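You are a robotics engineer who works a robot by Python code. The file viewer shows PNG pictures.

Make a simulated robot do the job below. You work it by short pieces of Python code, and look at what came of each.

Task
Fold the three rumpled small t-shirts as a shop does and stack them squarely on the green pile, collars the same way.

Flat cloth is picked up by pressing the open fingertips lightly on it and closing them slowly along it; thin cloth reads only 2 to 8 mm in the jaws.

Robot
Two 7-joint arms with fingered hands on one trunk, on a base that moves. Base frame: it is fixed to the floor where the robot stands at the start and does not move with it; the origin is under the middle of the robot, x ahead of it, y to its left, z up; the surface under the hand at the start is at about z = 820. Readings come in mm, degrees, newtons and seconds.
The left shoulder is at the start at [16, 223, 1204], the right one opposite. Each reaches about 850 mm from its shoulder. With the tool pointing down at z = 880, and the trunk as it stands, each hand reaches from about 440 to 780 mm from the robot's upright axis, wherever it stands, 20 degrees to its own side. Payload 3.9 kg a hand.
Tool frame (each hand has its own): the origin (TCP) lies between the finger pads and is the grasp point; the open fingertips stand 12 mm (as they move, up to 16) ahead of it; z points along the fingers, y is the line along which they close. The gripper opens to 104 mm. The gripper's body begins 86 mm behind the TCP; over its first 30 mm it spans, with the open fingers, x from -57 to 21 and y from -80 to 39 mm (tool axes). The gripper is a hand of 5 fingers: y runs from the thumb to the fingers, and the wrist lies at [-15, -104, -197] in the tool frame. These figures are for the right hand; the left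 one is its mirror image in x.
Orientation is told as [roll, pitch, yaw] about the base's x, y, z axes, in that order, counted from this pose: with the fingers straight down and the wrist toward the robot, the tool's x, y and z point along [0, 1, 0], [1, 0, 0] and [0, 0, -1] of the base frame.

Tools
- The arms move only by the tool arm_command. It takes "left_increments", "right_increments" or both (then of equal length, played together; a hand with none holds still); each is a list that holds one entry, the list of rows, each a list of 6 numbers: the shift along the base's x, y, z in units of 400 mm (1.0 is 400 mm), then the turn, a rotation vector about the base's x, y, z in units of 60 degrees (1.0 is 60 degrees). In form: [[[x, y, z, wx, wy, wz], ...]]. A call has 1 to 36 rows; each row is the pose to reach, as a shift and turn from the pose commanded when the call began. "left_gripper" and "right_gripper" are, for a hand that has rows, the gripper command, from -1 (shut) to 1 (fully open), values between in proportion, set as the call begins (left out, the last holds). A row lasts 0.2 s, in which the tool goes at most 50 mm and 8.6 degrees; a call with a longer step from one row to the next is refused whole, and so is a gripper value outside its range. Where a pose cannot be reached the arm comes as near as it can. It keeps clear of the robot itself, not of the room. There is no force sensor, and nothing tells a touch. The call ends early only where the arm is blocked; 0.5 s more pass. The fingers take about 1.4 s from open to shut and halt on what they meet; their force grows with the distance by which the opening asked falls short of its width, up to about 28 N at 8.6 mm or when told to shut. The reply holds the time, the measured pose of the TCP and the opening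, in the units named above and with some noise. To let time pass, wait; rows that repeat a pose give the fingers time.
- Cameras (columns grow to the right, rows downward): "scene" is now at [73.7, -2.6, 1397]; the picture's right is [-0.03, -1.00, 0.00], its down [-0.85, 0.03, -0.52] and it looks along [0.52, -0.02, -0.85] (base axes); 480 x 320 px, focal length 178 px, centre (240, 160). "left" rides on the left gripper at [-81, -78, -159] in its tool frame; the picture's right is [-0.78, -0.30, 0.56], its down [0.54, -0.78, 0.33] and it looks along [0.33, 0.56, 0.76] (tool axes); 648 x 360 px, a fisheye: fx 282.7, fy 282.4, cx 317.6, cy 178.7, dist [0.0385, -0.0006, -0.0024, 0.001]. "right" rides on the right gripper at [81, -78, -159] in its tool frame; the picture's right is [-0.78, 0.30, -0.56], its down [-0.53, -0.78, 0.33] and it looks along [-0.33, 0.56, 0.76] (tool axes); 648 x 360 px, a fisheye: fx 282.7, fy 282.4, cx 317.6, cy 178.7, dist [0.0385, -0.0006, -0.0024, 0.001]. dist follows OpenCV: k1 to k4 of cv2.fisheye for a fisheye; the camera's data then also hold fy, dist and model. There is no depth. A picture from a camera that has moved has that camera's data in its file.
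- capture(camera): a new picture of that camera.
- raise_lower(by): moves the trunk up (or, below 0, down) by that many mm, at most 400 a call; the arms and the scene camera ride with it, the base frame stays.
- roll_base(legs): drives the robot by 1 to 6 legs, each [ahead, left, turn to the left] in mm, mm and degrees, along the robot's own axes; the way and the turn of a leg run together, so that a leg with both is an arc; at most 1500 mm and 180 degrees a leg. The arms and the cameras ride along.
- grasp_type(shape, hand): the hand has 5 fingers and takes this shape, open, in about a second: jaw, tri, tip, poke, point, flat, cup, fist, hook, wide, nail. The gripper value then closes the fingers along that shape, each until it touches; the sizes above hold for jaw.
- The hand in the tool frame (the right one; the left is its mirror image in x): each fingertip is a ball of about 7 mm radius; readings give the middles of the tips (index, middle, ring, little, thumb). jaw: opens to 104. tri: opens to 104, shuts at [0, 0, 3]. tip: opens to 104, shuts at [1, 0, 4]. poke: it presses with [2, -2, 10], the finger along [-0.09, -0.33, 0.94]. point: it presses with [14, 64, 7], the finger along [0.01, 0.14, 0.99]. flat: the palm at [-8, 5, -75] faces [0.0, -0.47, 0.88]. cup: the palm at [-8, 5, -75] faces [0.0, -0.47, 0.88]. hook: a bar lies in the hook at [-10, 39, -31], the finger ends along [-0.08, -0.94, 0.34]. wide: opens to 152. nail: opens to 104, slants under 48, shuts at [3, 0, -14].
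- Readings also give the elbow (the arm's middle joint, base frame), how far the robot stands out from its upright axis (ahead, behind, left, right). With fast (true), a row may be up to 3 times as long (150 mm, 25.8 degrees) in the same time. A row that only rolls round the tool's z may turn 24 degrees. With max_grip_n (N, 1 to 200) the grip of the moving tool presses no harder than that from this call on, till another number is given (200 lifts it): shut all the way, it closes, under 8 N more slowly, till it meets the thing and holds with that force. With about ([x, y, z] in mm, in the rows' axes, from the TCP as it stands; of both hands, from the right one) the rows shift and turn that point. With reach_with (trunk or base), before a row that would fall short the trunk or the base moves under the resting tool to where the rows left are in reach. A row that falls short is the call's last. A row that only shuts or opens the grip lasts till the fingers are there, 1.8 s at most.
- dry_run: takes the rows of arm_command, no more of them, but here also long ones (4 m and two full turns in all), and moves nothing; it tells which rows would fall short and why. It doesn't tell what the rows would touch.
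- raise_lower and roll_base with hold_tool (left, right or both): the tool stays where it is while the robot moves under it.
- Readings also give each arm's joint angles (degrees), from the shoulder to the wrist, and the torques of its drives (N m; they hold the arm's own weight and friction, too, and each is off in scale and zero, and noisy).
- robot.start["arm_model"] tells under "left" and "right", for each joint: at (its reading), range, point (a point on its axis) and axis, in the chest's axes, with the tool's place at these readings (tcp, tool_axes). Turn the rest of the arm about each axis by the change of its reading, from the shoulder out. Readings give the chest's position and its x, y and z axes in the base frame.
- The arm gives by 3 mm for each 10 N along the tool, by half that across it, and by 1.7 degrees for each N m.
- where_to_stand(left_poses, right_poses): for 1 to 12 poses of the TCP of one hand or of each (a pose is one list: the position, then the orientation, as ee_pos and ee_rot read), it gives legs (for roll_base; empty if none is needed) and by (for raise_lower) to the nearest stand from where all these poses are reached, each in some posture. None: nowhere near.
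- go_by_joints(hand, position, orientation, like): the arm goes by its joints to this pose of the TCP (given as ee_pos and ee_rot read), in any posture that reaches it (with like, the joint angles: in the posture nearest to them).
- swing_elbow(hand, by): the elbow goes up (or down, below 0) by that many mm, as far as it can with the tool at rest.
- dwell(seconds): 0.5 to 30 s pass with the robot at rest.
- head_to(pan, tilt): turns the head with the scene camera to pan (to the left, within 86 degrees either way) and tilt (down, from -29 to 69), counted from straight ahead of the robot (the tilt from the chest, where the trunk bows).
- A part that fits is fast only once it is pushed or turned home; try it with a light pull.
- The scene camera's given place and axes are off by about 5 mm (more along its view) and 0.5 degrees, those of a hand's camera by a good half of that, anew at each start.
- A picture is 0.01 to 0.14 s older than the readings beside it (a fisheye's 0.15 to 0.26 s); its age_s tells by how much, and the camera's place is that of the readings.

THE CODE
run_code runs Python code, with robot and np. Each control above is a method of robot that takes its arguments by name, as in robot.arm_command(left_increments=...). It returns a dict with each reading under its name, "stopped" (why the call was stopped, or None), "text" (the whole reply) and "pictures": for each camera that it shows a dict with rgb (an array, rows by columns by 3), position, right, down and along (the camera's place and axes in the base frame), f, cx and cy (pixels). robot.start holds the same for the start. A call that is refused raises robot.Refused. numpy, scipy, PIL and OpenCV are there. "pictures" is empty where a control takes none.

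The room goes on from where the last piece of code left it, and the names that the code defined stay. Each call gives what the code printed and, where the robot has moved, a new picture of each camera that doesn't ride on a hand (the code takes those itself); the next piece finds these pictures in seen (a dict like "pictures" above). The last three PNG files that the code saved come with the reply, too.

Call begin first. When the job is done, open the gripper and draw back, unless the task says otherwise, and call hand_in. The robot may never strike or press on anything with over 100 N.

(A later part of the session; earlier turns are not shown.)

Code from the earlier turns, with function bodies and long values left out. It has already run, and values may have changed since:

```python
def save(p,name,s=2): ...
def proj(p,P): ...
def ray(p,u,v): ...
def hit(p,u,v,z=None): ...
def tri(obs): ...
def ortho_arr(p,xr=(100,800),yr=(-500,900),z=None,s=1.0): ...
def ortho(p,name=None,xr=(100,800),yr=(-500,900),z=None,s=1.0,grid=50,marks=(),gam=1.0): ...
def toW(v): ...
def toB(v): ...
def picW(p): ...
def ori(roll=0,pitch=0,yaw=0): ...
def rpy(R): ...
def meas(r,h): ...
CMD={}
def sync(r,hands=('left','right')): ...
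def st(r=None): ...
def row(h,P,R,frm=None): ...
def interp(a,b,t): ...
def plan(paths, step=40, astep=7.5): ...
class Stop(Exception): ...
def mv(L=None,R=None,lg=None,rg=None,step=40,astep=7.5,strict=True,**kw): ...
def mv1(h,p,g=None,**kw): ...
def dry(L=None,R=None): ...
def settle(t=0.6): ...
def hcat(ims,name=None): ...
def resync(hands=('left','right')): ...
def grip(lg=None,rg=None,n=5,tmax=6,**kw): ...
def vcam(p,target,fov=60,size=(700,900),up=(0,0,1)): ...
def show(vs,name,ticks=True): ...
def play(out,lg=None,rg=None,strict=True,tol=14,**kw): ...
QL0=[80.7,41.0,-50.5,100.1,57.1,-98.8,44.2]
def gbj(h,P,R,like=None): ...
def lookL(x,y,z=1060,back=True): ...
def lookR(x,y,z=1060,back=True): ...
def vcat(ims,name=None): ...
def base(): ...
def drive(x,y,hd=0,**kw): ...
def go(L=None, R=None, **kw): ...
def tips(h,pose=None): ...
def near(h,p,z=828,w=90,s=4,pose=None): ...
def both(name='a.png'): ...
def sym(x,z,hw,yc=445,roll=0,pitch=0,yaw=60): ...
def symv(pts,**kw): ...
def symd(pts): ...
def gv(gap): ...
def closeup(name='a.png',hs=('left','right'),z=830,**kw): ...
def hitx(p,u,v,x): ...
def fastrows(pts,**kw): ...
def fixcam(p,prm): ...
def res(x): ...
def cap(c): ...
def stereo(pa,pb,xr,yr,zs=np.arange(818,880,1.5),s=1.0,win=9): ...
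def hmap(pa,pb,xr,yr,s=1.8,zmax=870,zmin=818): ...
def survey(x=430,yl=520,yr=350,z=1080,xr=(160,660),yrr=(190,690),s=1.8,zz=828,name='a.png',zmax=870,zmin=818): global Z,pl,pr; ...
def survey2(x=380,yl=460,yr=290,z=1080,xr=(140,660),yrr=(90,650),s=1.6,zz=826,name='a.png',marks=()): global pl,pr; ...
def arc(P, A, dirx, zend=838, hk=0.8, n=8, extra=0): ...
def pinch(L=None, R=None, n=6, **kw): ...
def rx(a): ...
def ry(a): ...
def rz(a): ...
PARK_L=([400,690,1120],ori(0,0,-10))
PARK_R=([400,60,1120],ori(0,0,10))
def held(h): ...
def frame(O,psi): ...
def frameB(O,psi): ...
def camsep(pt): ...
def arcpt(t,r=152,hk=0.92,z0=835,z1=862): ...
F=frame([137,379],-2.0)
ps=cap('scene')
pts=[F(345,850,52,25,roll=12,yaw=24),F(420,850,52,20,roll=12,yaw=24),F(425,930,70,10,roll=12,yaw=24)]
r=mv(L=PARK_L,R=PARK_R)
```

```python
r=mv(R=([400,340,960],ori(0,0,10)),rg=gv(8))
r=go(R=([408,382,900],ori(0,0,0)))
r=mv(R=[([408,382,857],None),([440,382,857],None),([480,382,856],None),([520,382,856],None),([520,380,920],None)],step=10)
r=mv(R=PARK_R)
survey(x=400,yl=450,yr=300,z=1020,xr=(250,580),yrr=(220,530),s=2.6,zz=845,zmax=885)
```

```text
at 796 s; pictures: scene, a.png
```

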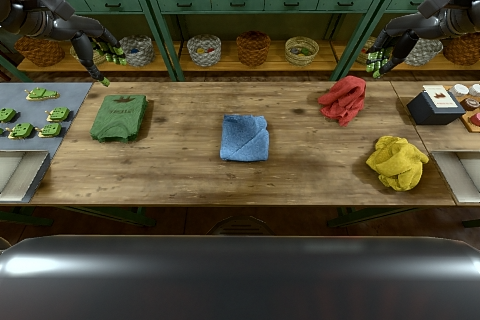

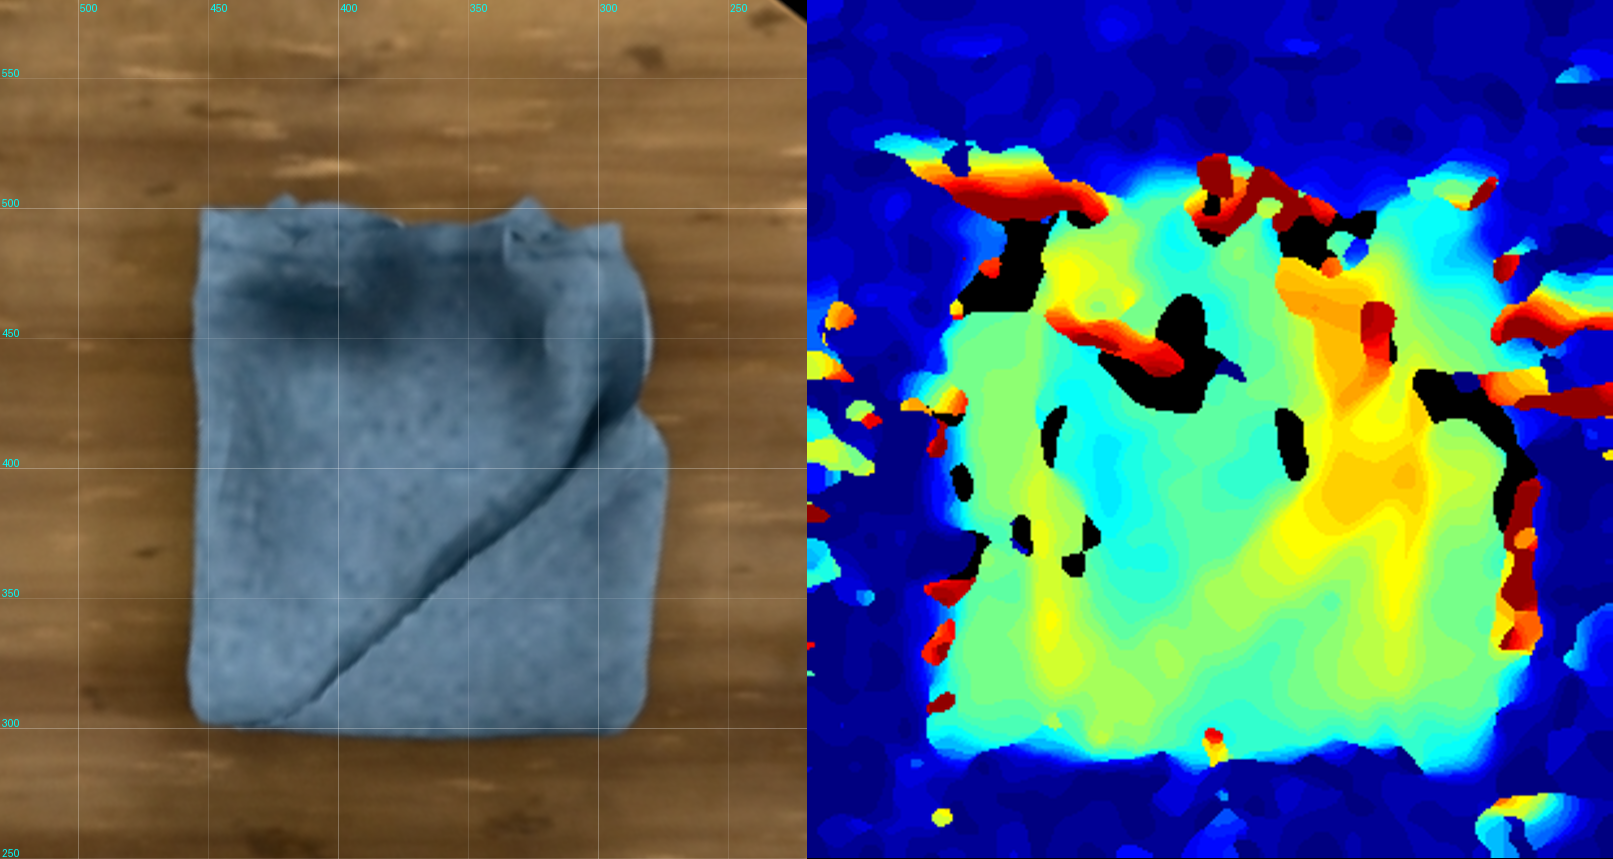

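```python
drive(-15,372)
F=frame([0,371],0)
k=dict(roll=12,yaw=20)
pts=[F(470,960,100,10,**k),F(492,890,57,22,**k)]; print([camsep(p) for p in pts]); symd(pts+[F(492,842,57,22,**k),F(472,837,57,32,**k)])
r=symv(pts[:1],lg=gv(50),rg=gv(50)); r=go(L=pts[1][0],R=pts[1][1]); st()
print(np.round(tips('left')),np.round(tips('right')))
closeup('b.png',z=835,w=70,s=5)
```

```text
base [-10.3 368.3   0. ]
[169, 83]
['every row is in reach']
left [490.5 427.9 890.8] [-18.8  16.6 -20.4] gap 49.8 err [-1.5 -0.1  0.8] q [74.3, 31.5, -87.8, 84.7, 77.5, -56.0, 41.7] elb [ 277.  747. 1139.]
right [492.  313.9 891.3] [18.5 16.8 19.9] gap 48.4 err [ 0.  -0.1  1.3] q [74.8, 31.1, -88.3, 84.5, 77.6, -56.2, 42.4] elb [ 281.   -3. 1146.]
base [-10. 368.] 0.0 chest [ -39.  371. 1221.] t 803.0 stopped None
[[518. 411. 879.]
 [522. 426. 874.]
 [529. 442. 872.]
 [537. 457. 878.]
 [461. 438. 897.]] [[518. 331. 879.]
 [522. 315. 873.]
 [527. 300. 873.]
 [538. 284. 877.]
 [461. 303. 897.]]
at 804 s; pictures: scene, b.png
```

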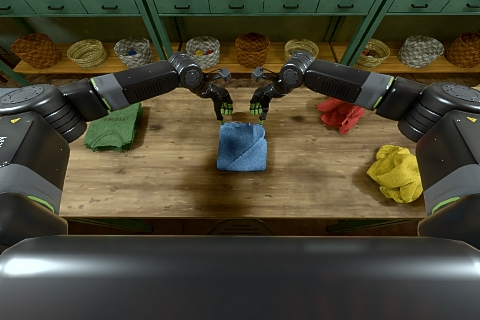

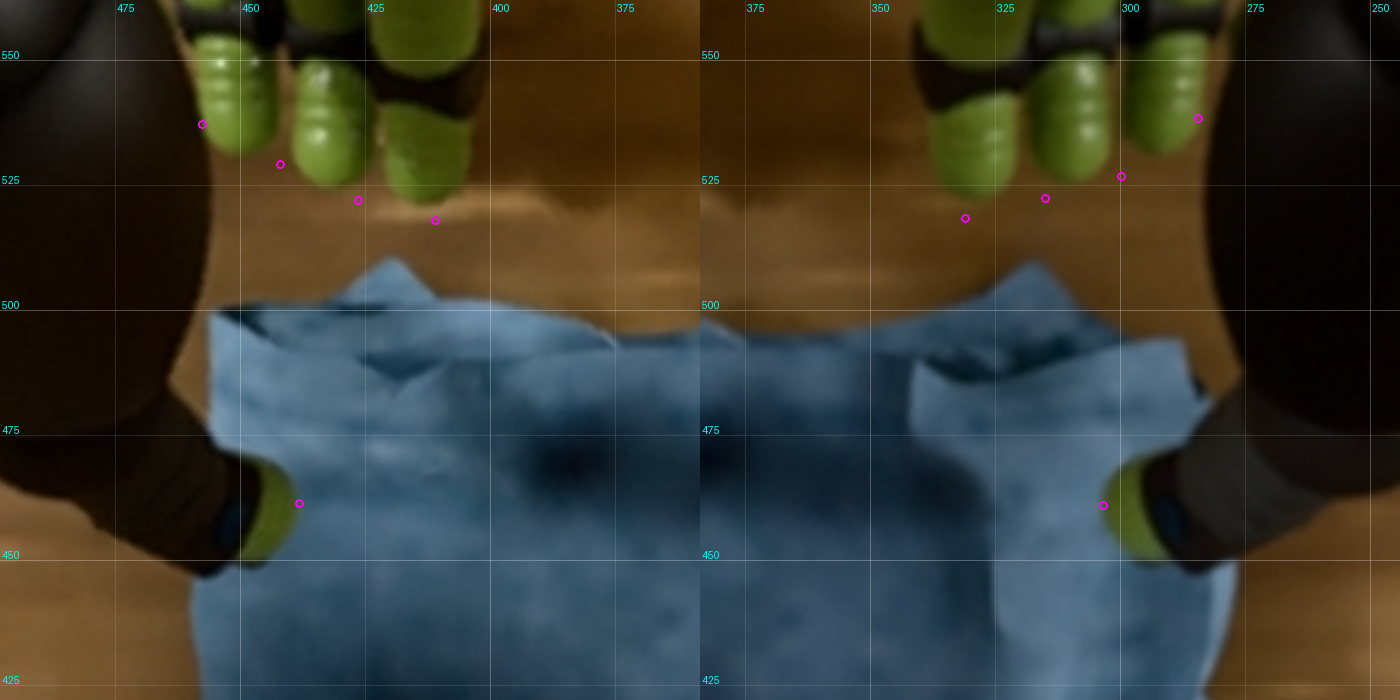

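```python
k=dict(roll=3,yaw=31)
pt=F(496,885,56,22,**k); print(camsep(pt)); r=go(L=pt[0],R=pt[1]); print(np.round(tips('left')),np.round(tips('right')))
r=symv([F(496,841,56,22,**k)],step=15); r=settle(0.5); st(); print(np.round(tips('left',meas(r,'left'))),np.round(tips('right',meas(r,'right'))))
def pinchT(pt,n=8):
    out={h:[interp(CMD[h],(np.array(p[0],float),p[1]),(i+1)/n) for i in range(n)] for h,p in zip(('left','right'),pt) if p is not None}
    lg=-1 if 'left' in out else None; rg=-1 if 'right' in out else None
    play(out,lg,rg); return grip(lg,rg,n=2)
r=symv([F(486,841,56,24,**k)],step=5)
r=pinchT(F(470,837,56,32,**k)); print(held('left'),held('right'))
r=symv([F(462,890,56,20,**k)],step=12); settle(); print(held('left'),held('right'))
pl=cap('left'); pr=cap('right'); both('a.png')
```

```text
70
[[518. 405. 873.]
 [525. 419. 870.]
 [536. 433. 869.]
 [547. 446. 876.]
 [468. 444. 892.]] [[518. 337. 873.]
 [526. 322. 869.]
 [534. 308. 869.]
 [548. 296. 875.]
 [468. 298. 892.]]
left [495.8 426.1 843.7] [-14.   16.5 -32.8] gap 50.3 err [-0.2 -0.9  2.7] q [72.0, 26.0, -89.8, 75.1, 80.8, -54.5, 22.0] elb [ 287.  720. 1122.]
right [497.8 316.5 843.5] [14.2 16.6 32.6] gap 50.4 err [1.8 1.5 2.5] q [72.2, 25.7, -90.3, 74.6, 81.3, -54.2, 22.1] elb [ 290.   22. 1123.]
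base [-10. 368.] 0.0 chest [ -38.  371. 1220.] t 807.2 stopped None
[[517. 404. 832.]
 [525. 418. 829.]
 [534. 432. 828.]
 [547. 445. 836.]
 [468. 443. 850.]] [[520. 338. 832.]
 [528. 323. 827.]
 [536. 310. 828.]
 [550. 298. 834.]
 [470. 299. 850.]]
gaps 0.0 0.0 t 811.6
16.6 10.3
16.1 8.2
at 814 s; pictures: scene, a.png
```

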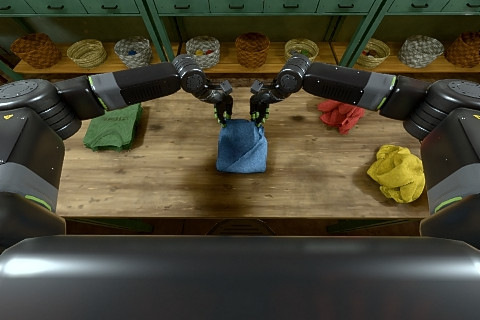

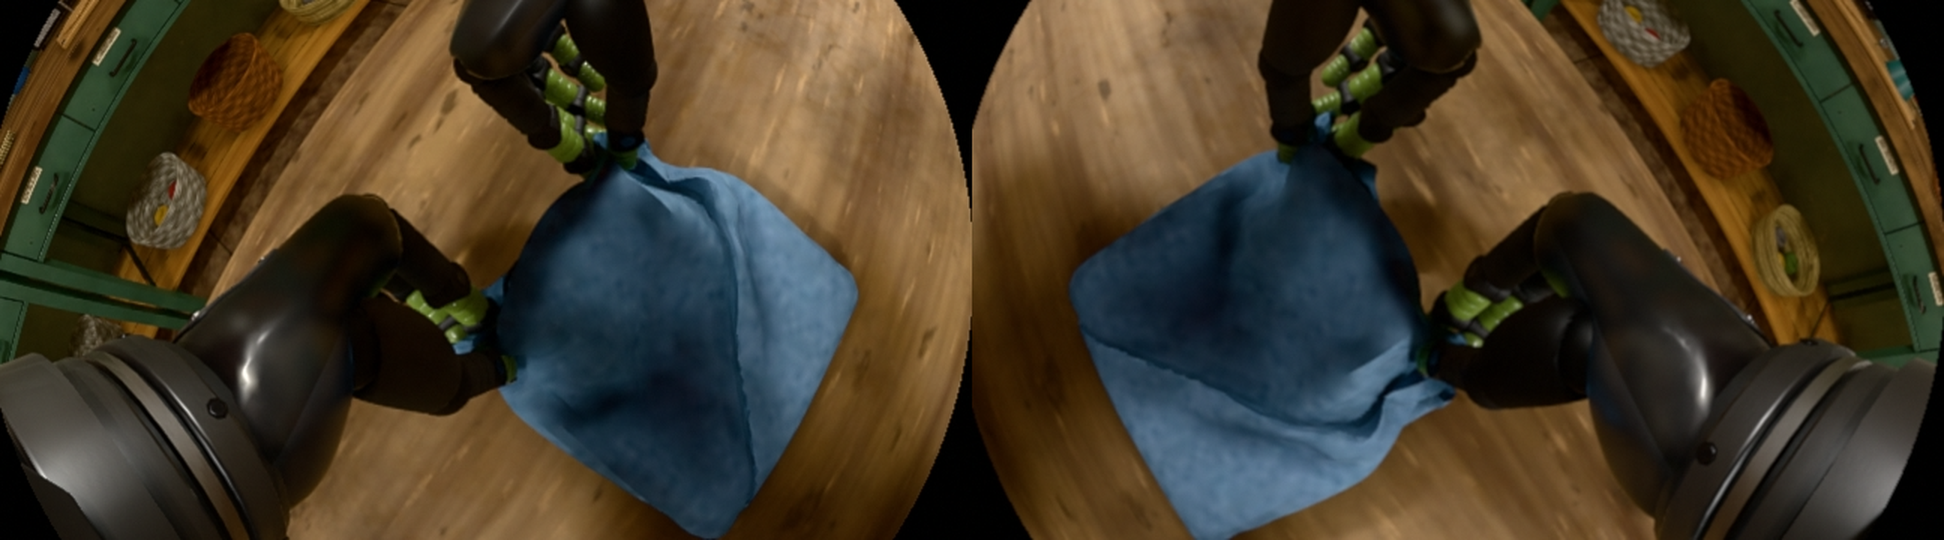

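```python
r=symv([F(425,950,56,22,**k)],step=12); settle(); print(held('left'),held('right'))
pl=cap('left'); pr=cap('right'); both('a.png')
```

```text
16.1 8.2
at 816 s; pictures: scene, a.png
```

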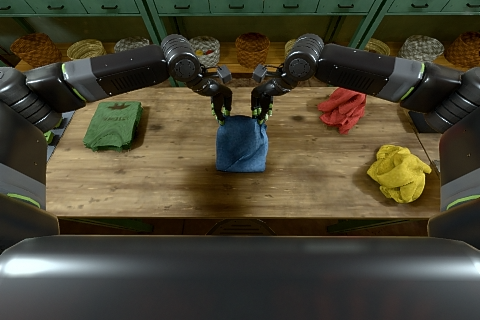

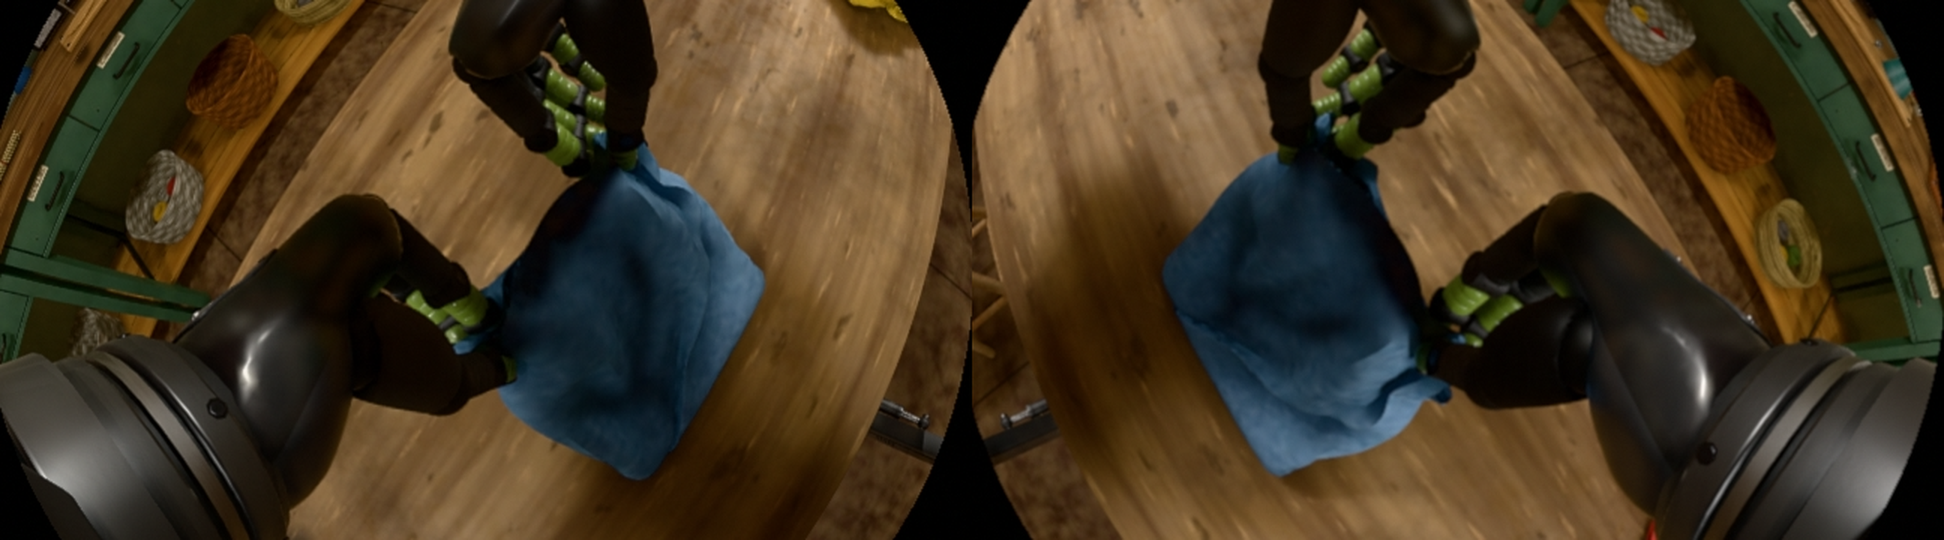

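```python
r=symv([F(380,1010,57,15,**k),F(400,1070,58,5,**k)],step=15); settle(); print(held('left'),held('right'))
pl=cap('left'); pr=cap('right'); both('b.png')
ps=cap('scene'); v=vcam(ps,[400,371,970],45,size=(700,700)); show([v],'c.png')
k2=dict(roll=6,yaw=25)
pts=[F(560,1050,58,0,**k2),F(560,1005,58,-5,**k2),F(520,985,58,-15,**k2),F(470,945,58,-28,**k2),F(420,895,58,-42,**k2),F(400,870,58,-48,**k2)]
print([camsep(p) for p in pts]); symd(pts)
```

```text
16.1 8.2
[69, 69, 69, 69, 69, 69]
['every row is in reach']
at 820 s; pictures: scene, b.png, c.png
```

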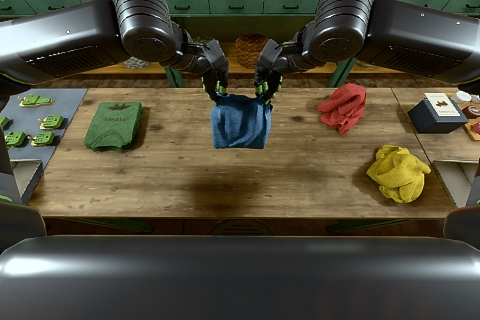

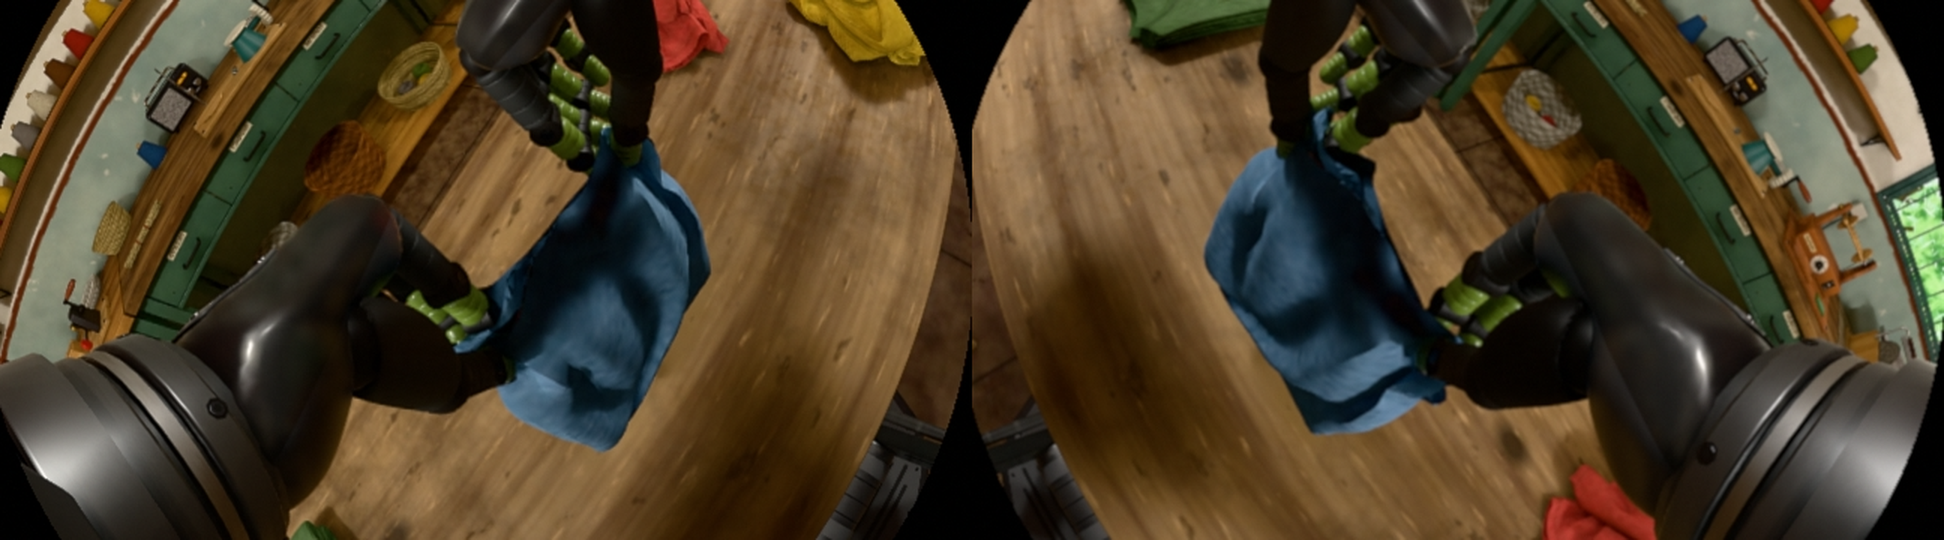

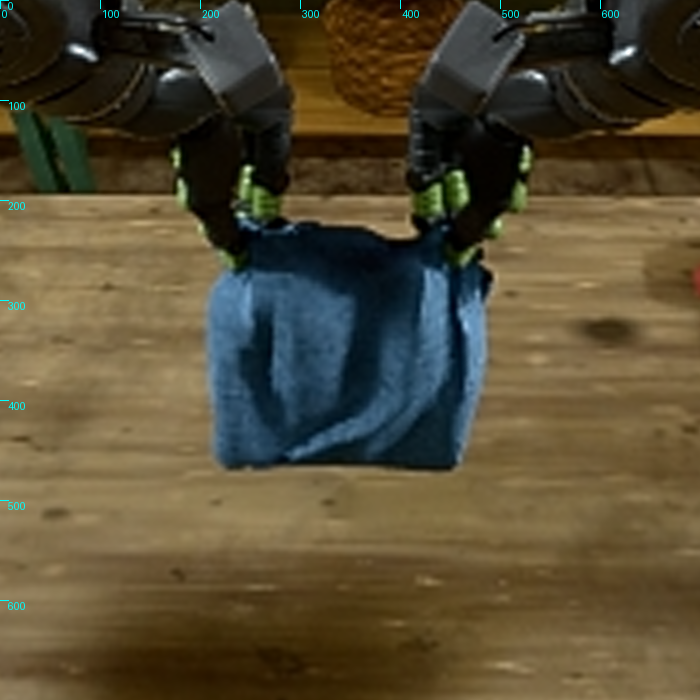

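```python
k2=dict(roll=6,yaw=27)
pts=[F(560,1050,59,0,**k2),F(560,1005,59,-5,**k2),F(520,985,59,-15,**k2),F(470,945,59,-28,**k2),F(420,895,59,-42,**k2),F(400,865,59,-48,**k2)]
r=symv(pts[:1],step=20); settle(1); r=symv(pts[1:],step=15); settle(); st(); print(held('left'),held('right'))
pl=cap('left'); pr=cap('right'); both('b.png')
ps=cap('scene'); ortho(ps,'a.png',xr=(300,660),yr=(200,540),z=850,s=2.5)
```

```text
left [399.4 430.7 863.9] [ 22.7 -44.1 -39. ] gap 0.0 err [-0.6  0.7 -1.1] q [39.5, 42.0, -94.7, 117.7, -53.3, -62.7, 86.0] elb [ 158.  798. 1013.]
right [398.5 310.6 864.7] [-22.1 -44.1  38.7] gap 0.0 err [-1.5 -1.4 -0.3] q [40.2, 42.3, -95.5, 117.9, -53.1, -62.8, 86.8] elb [ 164.  -56. 1019.]
base [-10. 368.] 0.0 chest [ -39.  370. 1215.] t 829.1 stopped None
14.5 7.5
at 830 s; pictures: scene, b.png, a.png
```

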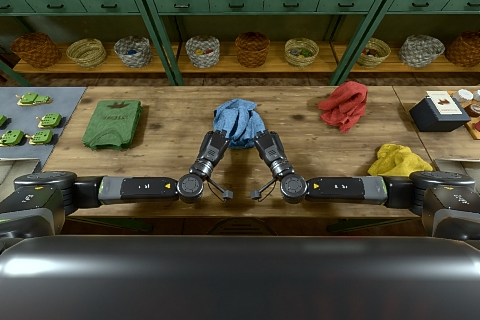

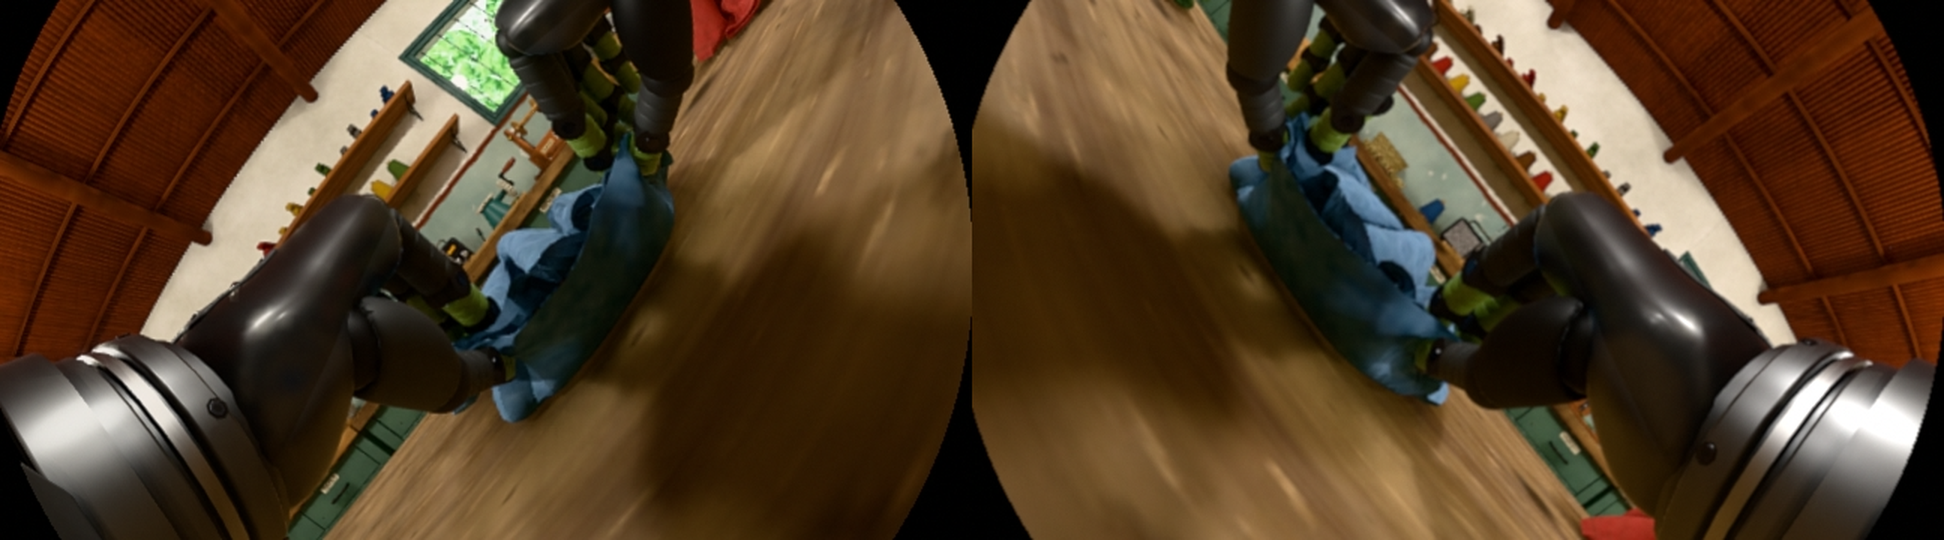

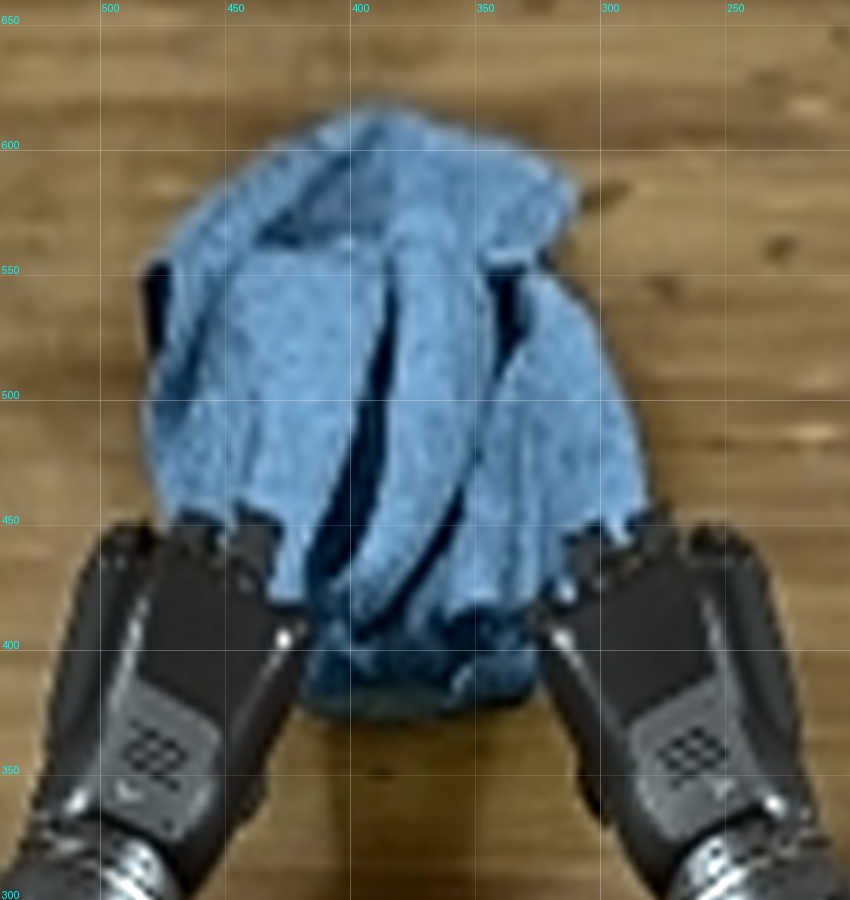

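```python
r=symv([F(398,845,59,-40,**k2)],step=10)
r=grip(lg=gv(28),rg=gv(28))
r=symv([F(345,855,66,-40,**k2),F(350,950,90,-25,**k2)],step=15)
drive(-50,380)
r=mv(L=PARK_L,R=PARK_R)
survey(x=480,yl=460,yr=300,z=1030,xr=(340,650),yrr=(230,540),s=2.8,zz=850,zmax=910)
```

```text
gaps 25.7 30.2 t 838.2
base [-5.520e+01  3.799e+02 -2.000e-01]
NOTE ['left hand out of reach, approached as far as the arm can: row 1 (row 1: joint 4 at its end (1 is at the shoulder); short by 33.0 mm and 4.0 degrees)', 'right hand out of reach, approached as far as the arm can: row 1 (row 1: joint 4 at its end (1 is at the shoulder); short by 19.0 mm and 2.0 degrees)']
STOPPED:  left off by 287 mm 32 deg right off by 284 mm 30 deg
left [313.  473.8 953.3] [  6.9 -25.  -30.2] gap 29.6 err [0. 0. 0.] q [55.9, 54.0, -87.9, 143.8, -3.0, -68.7, 70.0] elb [ 134.  859. 1098.]
right [317.3 277.4 957.6] [ -5.7 -24.   28.4] gap 28.2 err [0. 0. 0.] q [58.0, 56.3, -87.4, 143.8, 0.8, -67.2, 70.8] elb [ 129. -104. 1108.]
base [-55. 380.] -0.2 chest [ -78.  382. 1215.] t 843.0 stopped None
Traceback (most recent call last):
  File "code101", line 6, in <module>
    r=mv(L=PARK_L,R=PARK_R)
  File "code6", line 74, in mv
    return play(plan(paths,step,astep),lg,rg,strict,**kw)
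  File "code21", line 22, in play
    if strict: st(r); raise Stop(bad)
                      ^^^^^^^^^^^^^^^
Stop:  left off by 287 mm 32 deg right off by 284 mm 30 deg
at 843 s; pictures: scene
```

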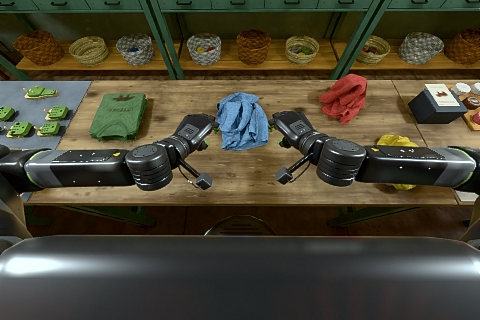

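```python
def park(hs=('left','right')):
    b=base(); global PARK_L,PARK_R
    PARK_L=([b[0]+450,b[1]+320,1120],ori(0,0,-10)); PARK_R=([b[0]+450,b[1]-320,1120],ori(0,0,10))
    tg={'left':PARK_L,'right':PARK_R}; mid={}
    for h in hs:
        P=CMD[h][0]; mid[h]=[([max(P[0],b[0]+470),P[1],max(P[2],980)],None),tg[h]]
    r=mv(L=mid.get('left'),R=mid.get('right'),strict=False)
    for h in hs:
        if np.linalg.norm(CMD[h][0]-tg[h][0])>15: gbj(h,*tg[h],like=QL0)
park()
survey(x=480,yl=460,yr=300,z=1030,xr=(340,650),yrr=(230,540),s=2.8,zz=850,zmax=910)
```

```text
at 855 s; pictures: scene, a.png
```

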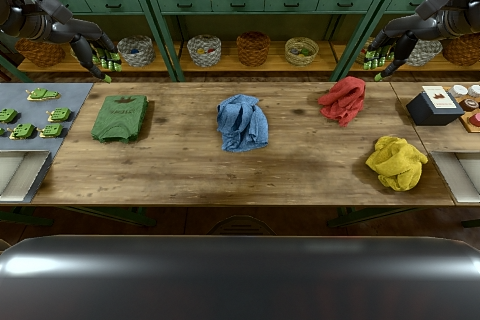

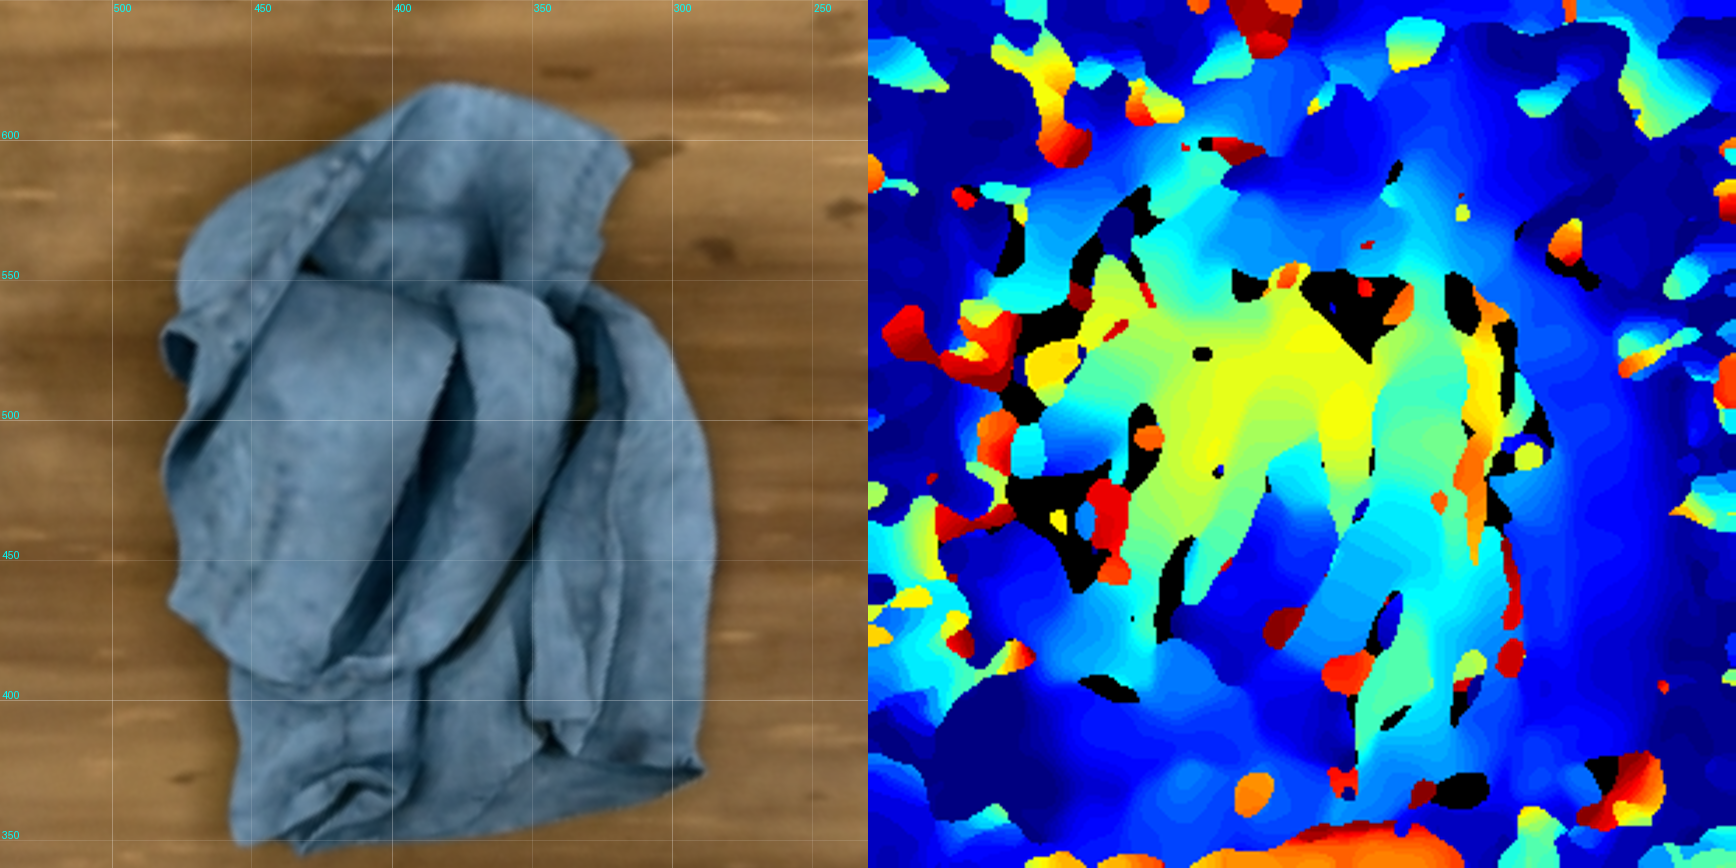

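```python
r=mv(L=([400,520,940],ori(0,0,-70)),R=([410,260,940],ori(0,0,70)),lg=gv(30),rg=gv(30)); settle()
pl=cap('left'); pr=cap('right')
v1=vcam(pl,[385,375,835],45,size=(850,650),up=(1,0,0)); v2=vcam(pr,[385,375,835],45,size=(850,650),up=(1,0,0)); show([v1,v2],'a.png')
```

```text
at 858 s; pictures: scene, a.png
```

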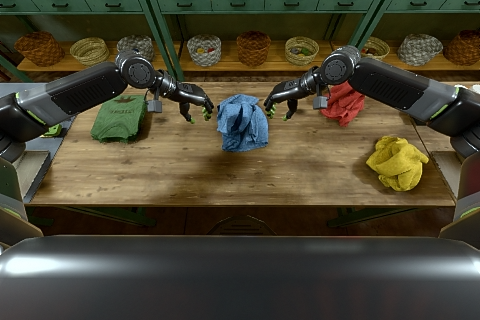

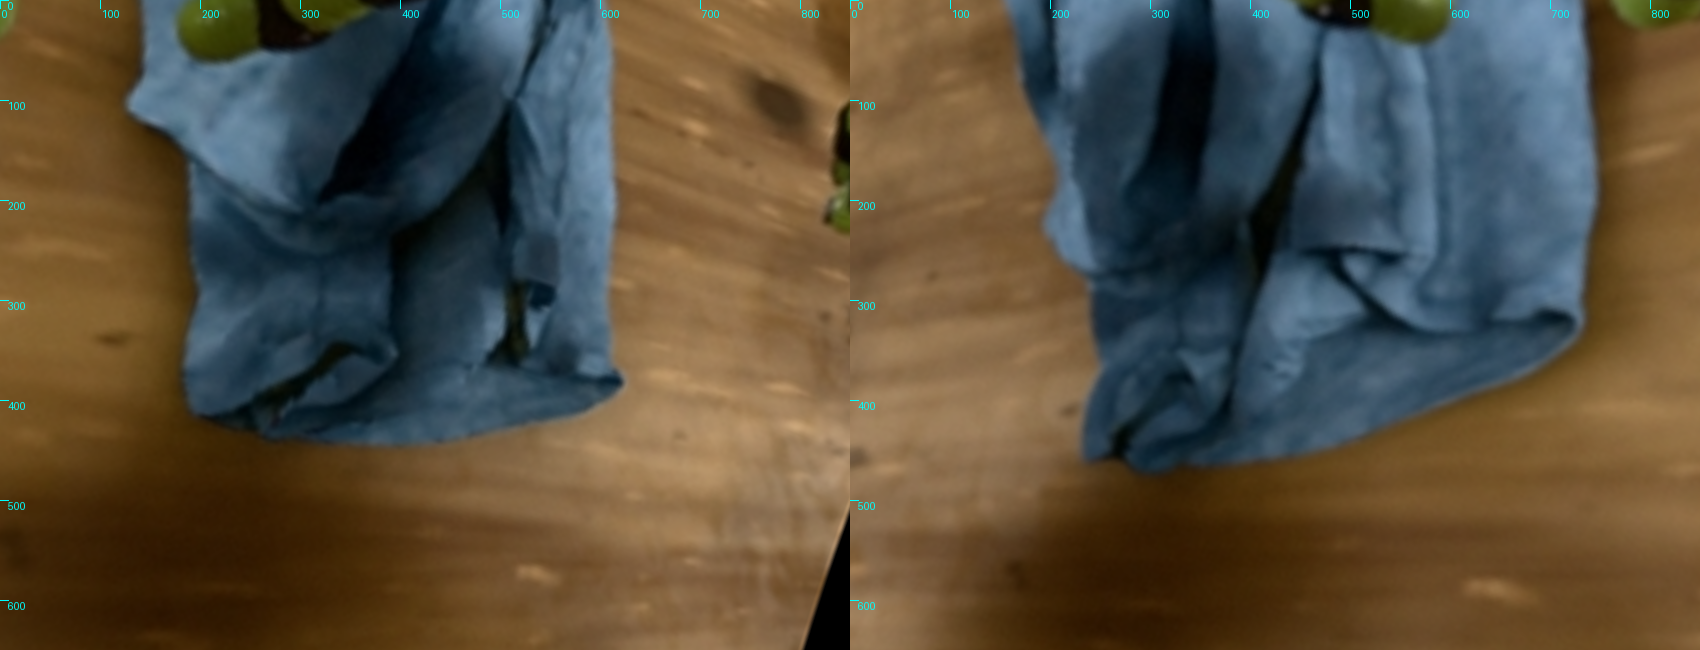

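```python
A=tri([(v1,385,355),(v2,368,365)]); B=tri([(v1,535,288),(v2,520,253)]); print(A,B)
A=A[0]; B=B[0]
r=go(L=([A[0]+4,A[1]+10,880],ori(0,0,-80)),R=([420,200,960],None))
r=mv(L=([A[0]+4,A[1]+10,835],None),step=15)
r=grip(lg=-1); print(held('left'))
r=mv(L=[([A[0]+4,A[1]+25,875],None),([A[0]+4,A[1]+90,870],None)],step=15)
r=go(R=([B[0]+8,B[1],885],ori(0,0,80)))
closeup('b.png',hs=('right',),z=int(B[2]),w=100,s=4)
pl=cap('left'); save(pl,'a.png',1)
```

```text
(array([372.28996279, 393.65387874, 839.07960504]), [np.float64(1.055298502295187), np.float64(1.055298502295042)]) (array([400.56669507, 335.70154234, 846.96306065]), [np.float64(1.5160617576980195), np.float64(1.5160617576980162)])
gaps 3.4 30.0 t 866.2
13.8
at 872 s; pictures: scene, b.png, a.png
```

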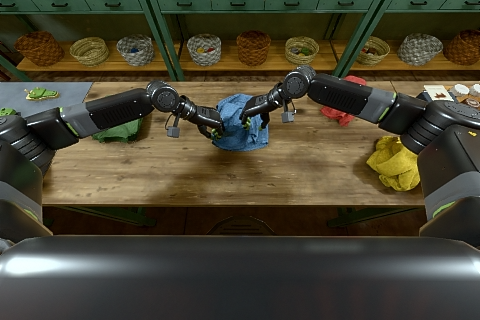

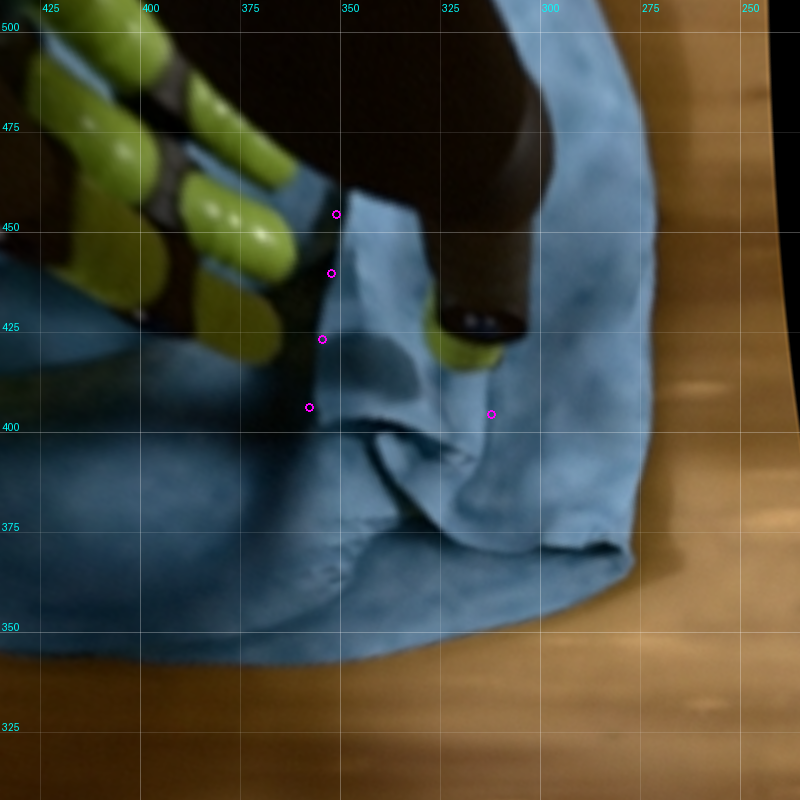

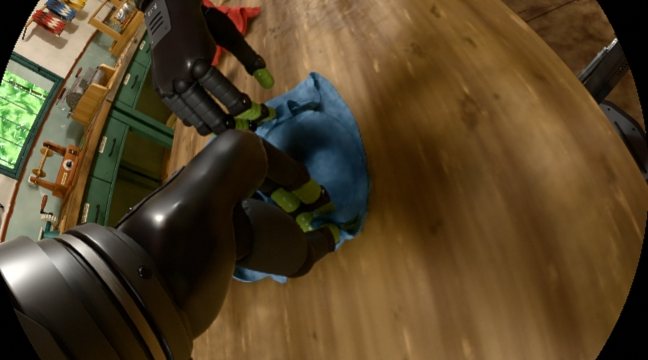

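```python
r=mv(R=([407,338,837],None),step=15)
r=grip(rg=-1); print(held('left'),held('right'))
yc=385
r=mv(L=([390,500,930],None),R=([400,270,930],None),step=18); settle()
pl=cap('left'); pr=cap('right'); both('b.png')
pts=[sym(430,1100,122,yc,pitch=-15,yaw=70),sym(450,1300,128,yc,pitch=-30,yaw=60)]
r=symv(pts,step=35); settle(1.5); st(); print(held('left'),held('right'))
robot.head_to(pan=0,tilt=45)
ps=cap('scene'); v=vcam(ps,[450,yc,1080],60,size=(800,800)); show([v],'a.png')
```

```text
gaps 3.2 0.0 t 875.4
13.8 15.7
left [ 449.5  510.1 1296.9] [  0.5 -29.7 -60.4] gap 2.4 err [-0.5 -2.9 -3.1] q [93.2, 51.3, -58.4, 95.5, 110.4, -58.0, -13.9] elb [ 179.  849. 1250.]
right [ 450.7  259.6 1302.7] [ -0.1 -30.2  60.3] gap 0.0 err [0.7 2.6 2.7] q [93.8, 50.1, -58.2, 94.8, 110.2, -58.1, -13.1] elb [ 183.  -82. 1253.]
base [-55. 380.] -0.2 chest [ -77.  381. 1229.] t 882.0 stopped None
-0.1 11.7
at 883 s; pictures: scene, b.png, a.png
```

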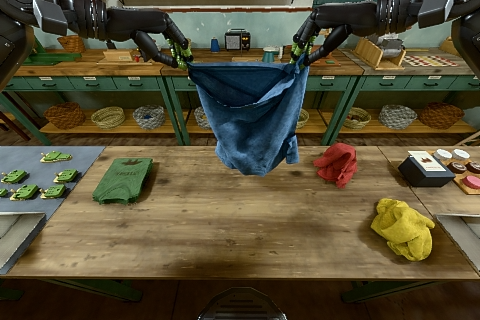

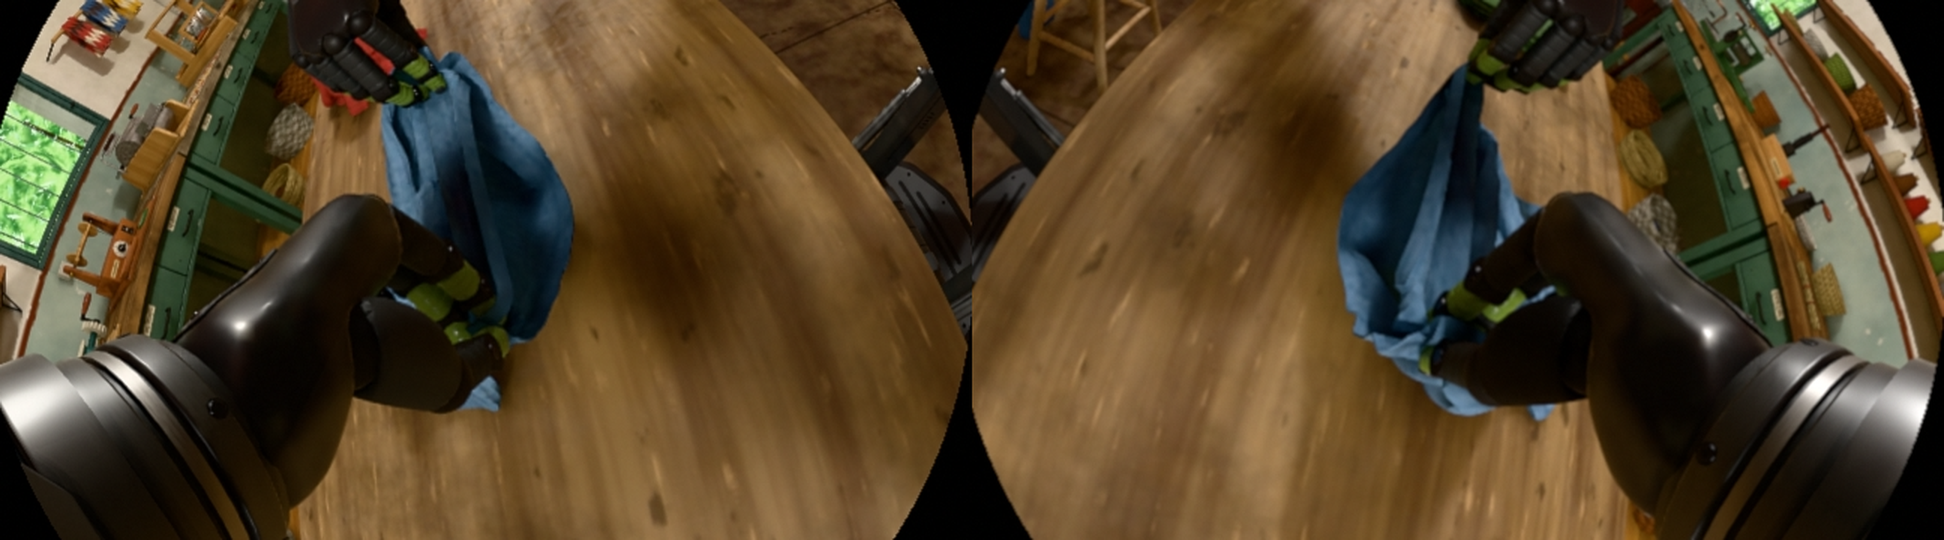

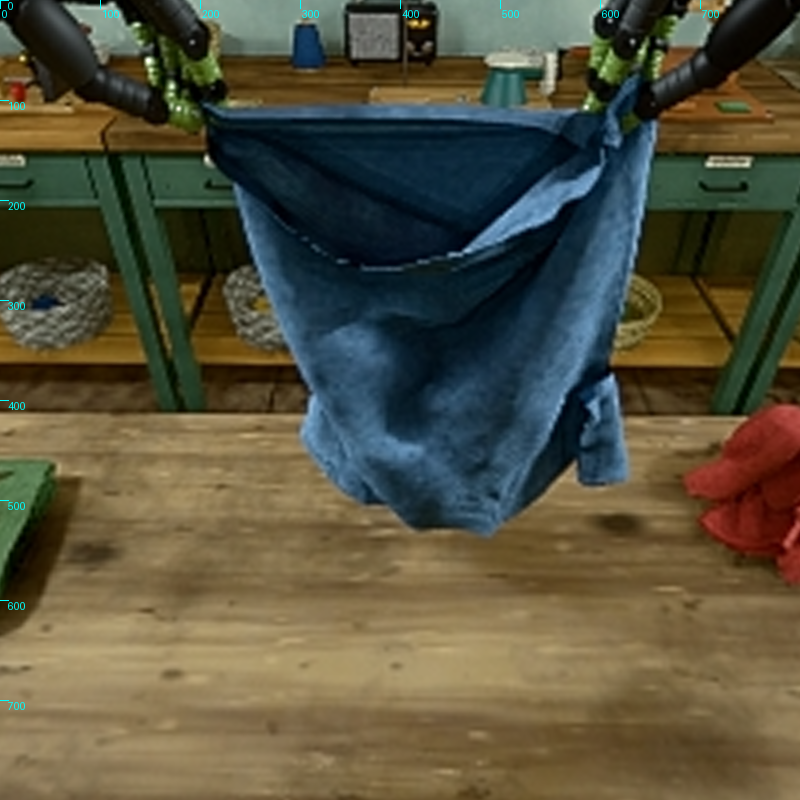

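```python
hw=123
pts=[sym(690,1260,hw,yc,pitch=-40,yaw=45),sym(690,1190,hw,yc,pitch=-40,yaw=45),sym(570,1150,hw,yc,pitch=-30,yaw=55),sym(410,1010,hw,yc,pitch=-15,yaw=70),sym(250,870,hw,yc,pitch=0,yaw=80),sym(215,838,hw,yc,pitch=0,yaw=80)]
symd(pts)
r=symv(pts[:1],step=35); settle(0.8)
r=symv(pts[1:],step=28)
r=grip(lg=gv(60),rg=gv(60))
r=symv([sym(235,890,hw+5,yc,yaw=80)]); park(); robot.head_to(pan=0,tilt=62)
survey(x=400,yl=470,yr=300,xr=(140,660),yrr=(120,650),s=1.7,zmax=885)
```

```text
['every row is in reach']
gaps 60.7 61.2 t 898.3
at 912 s; pictures: scene, a.png
```

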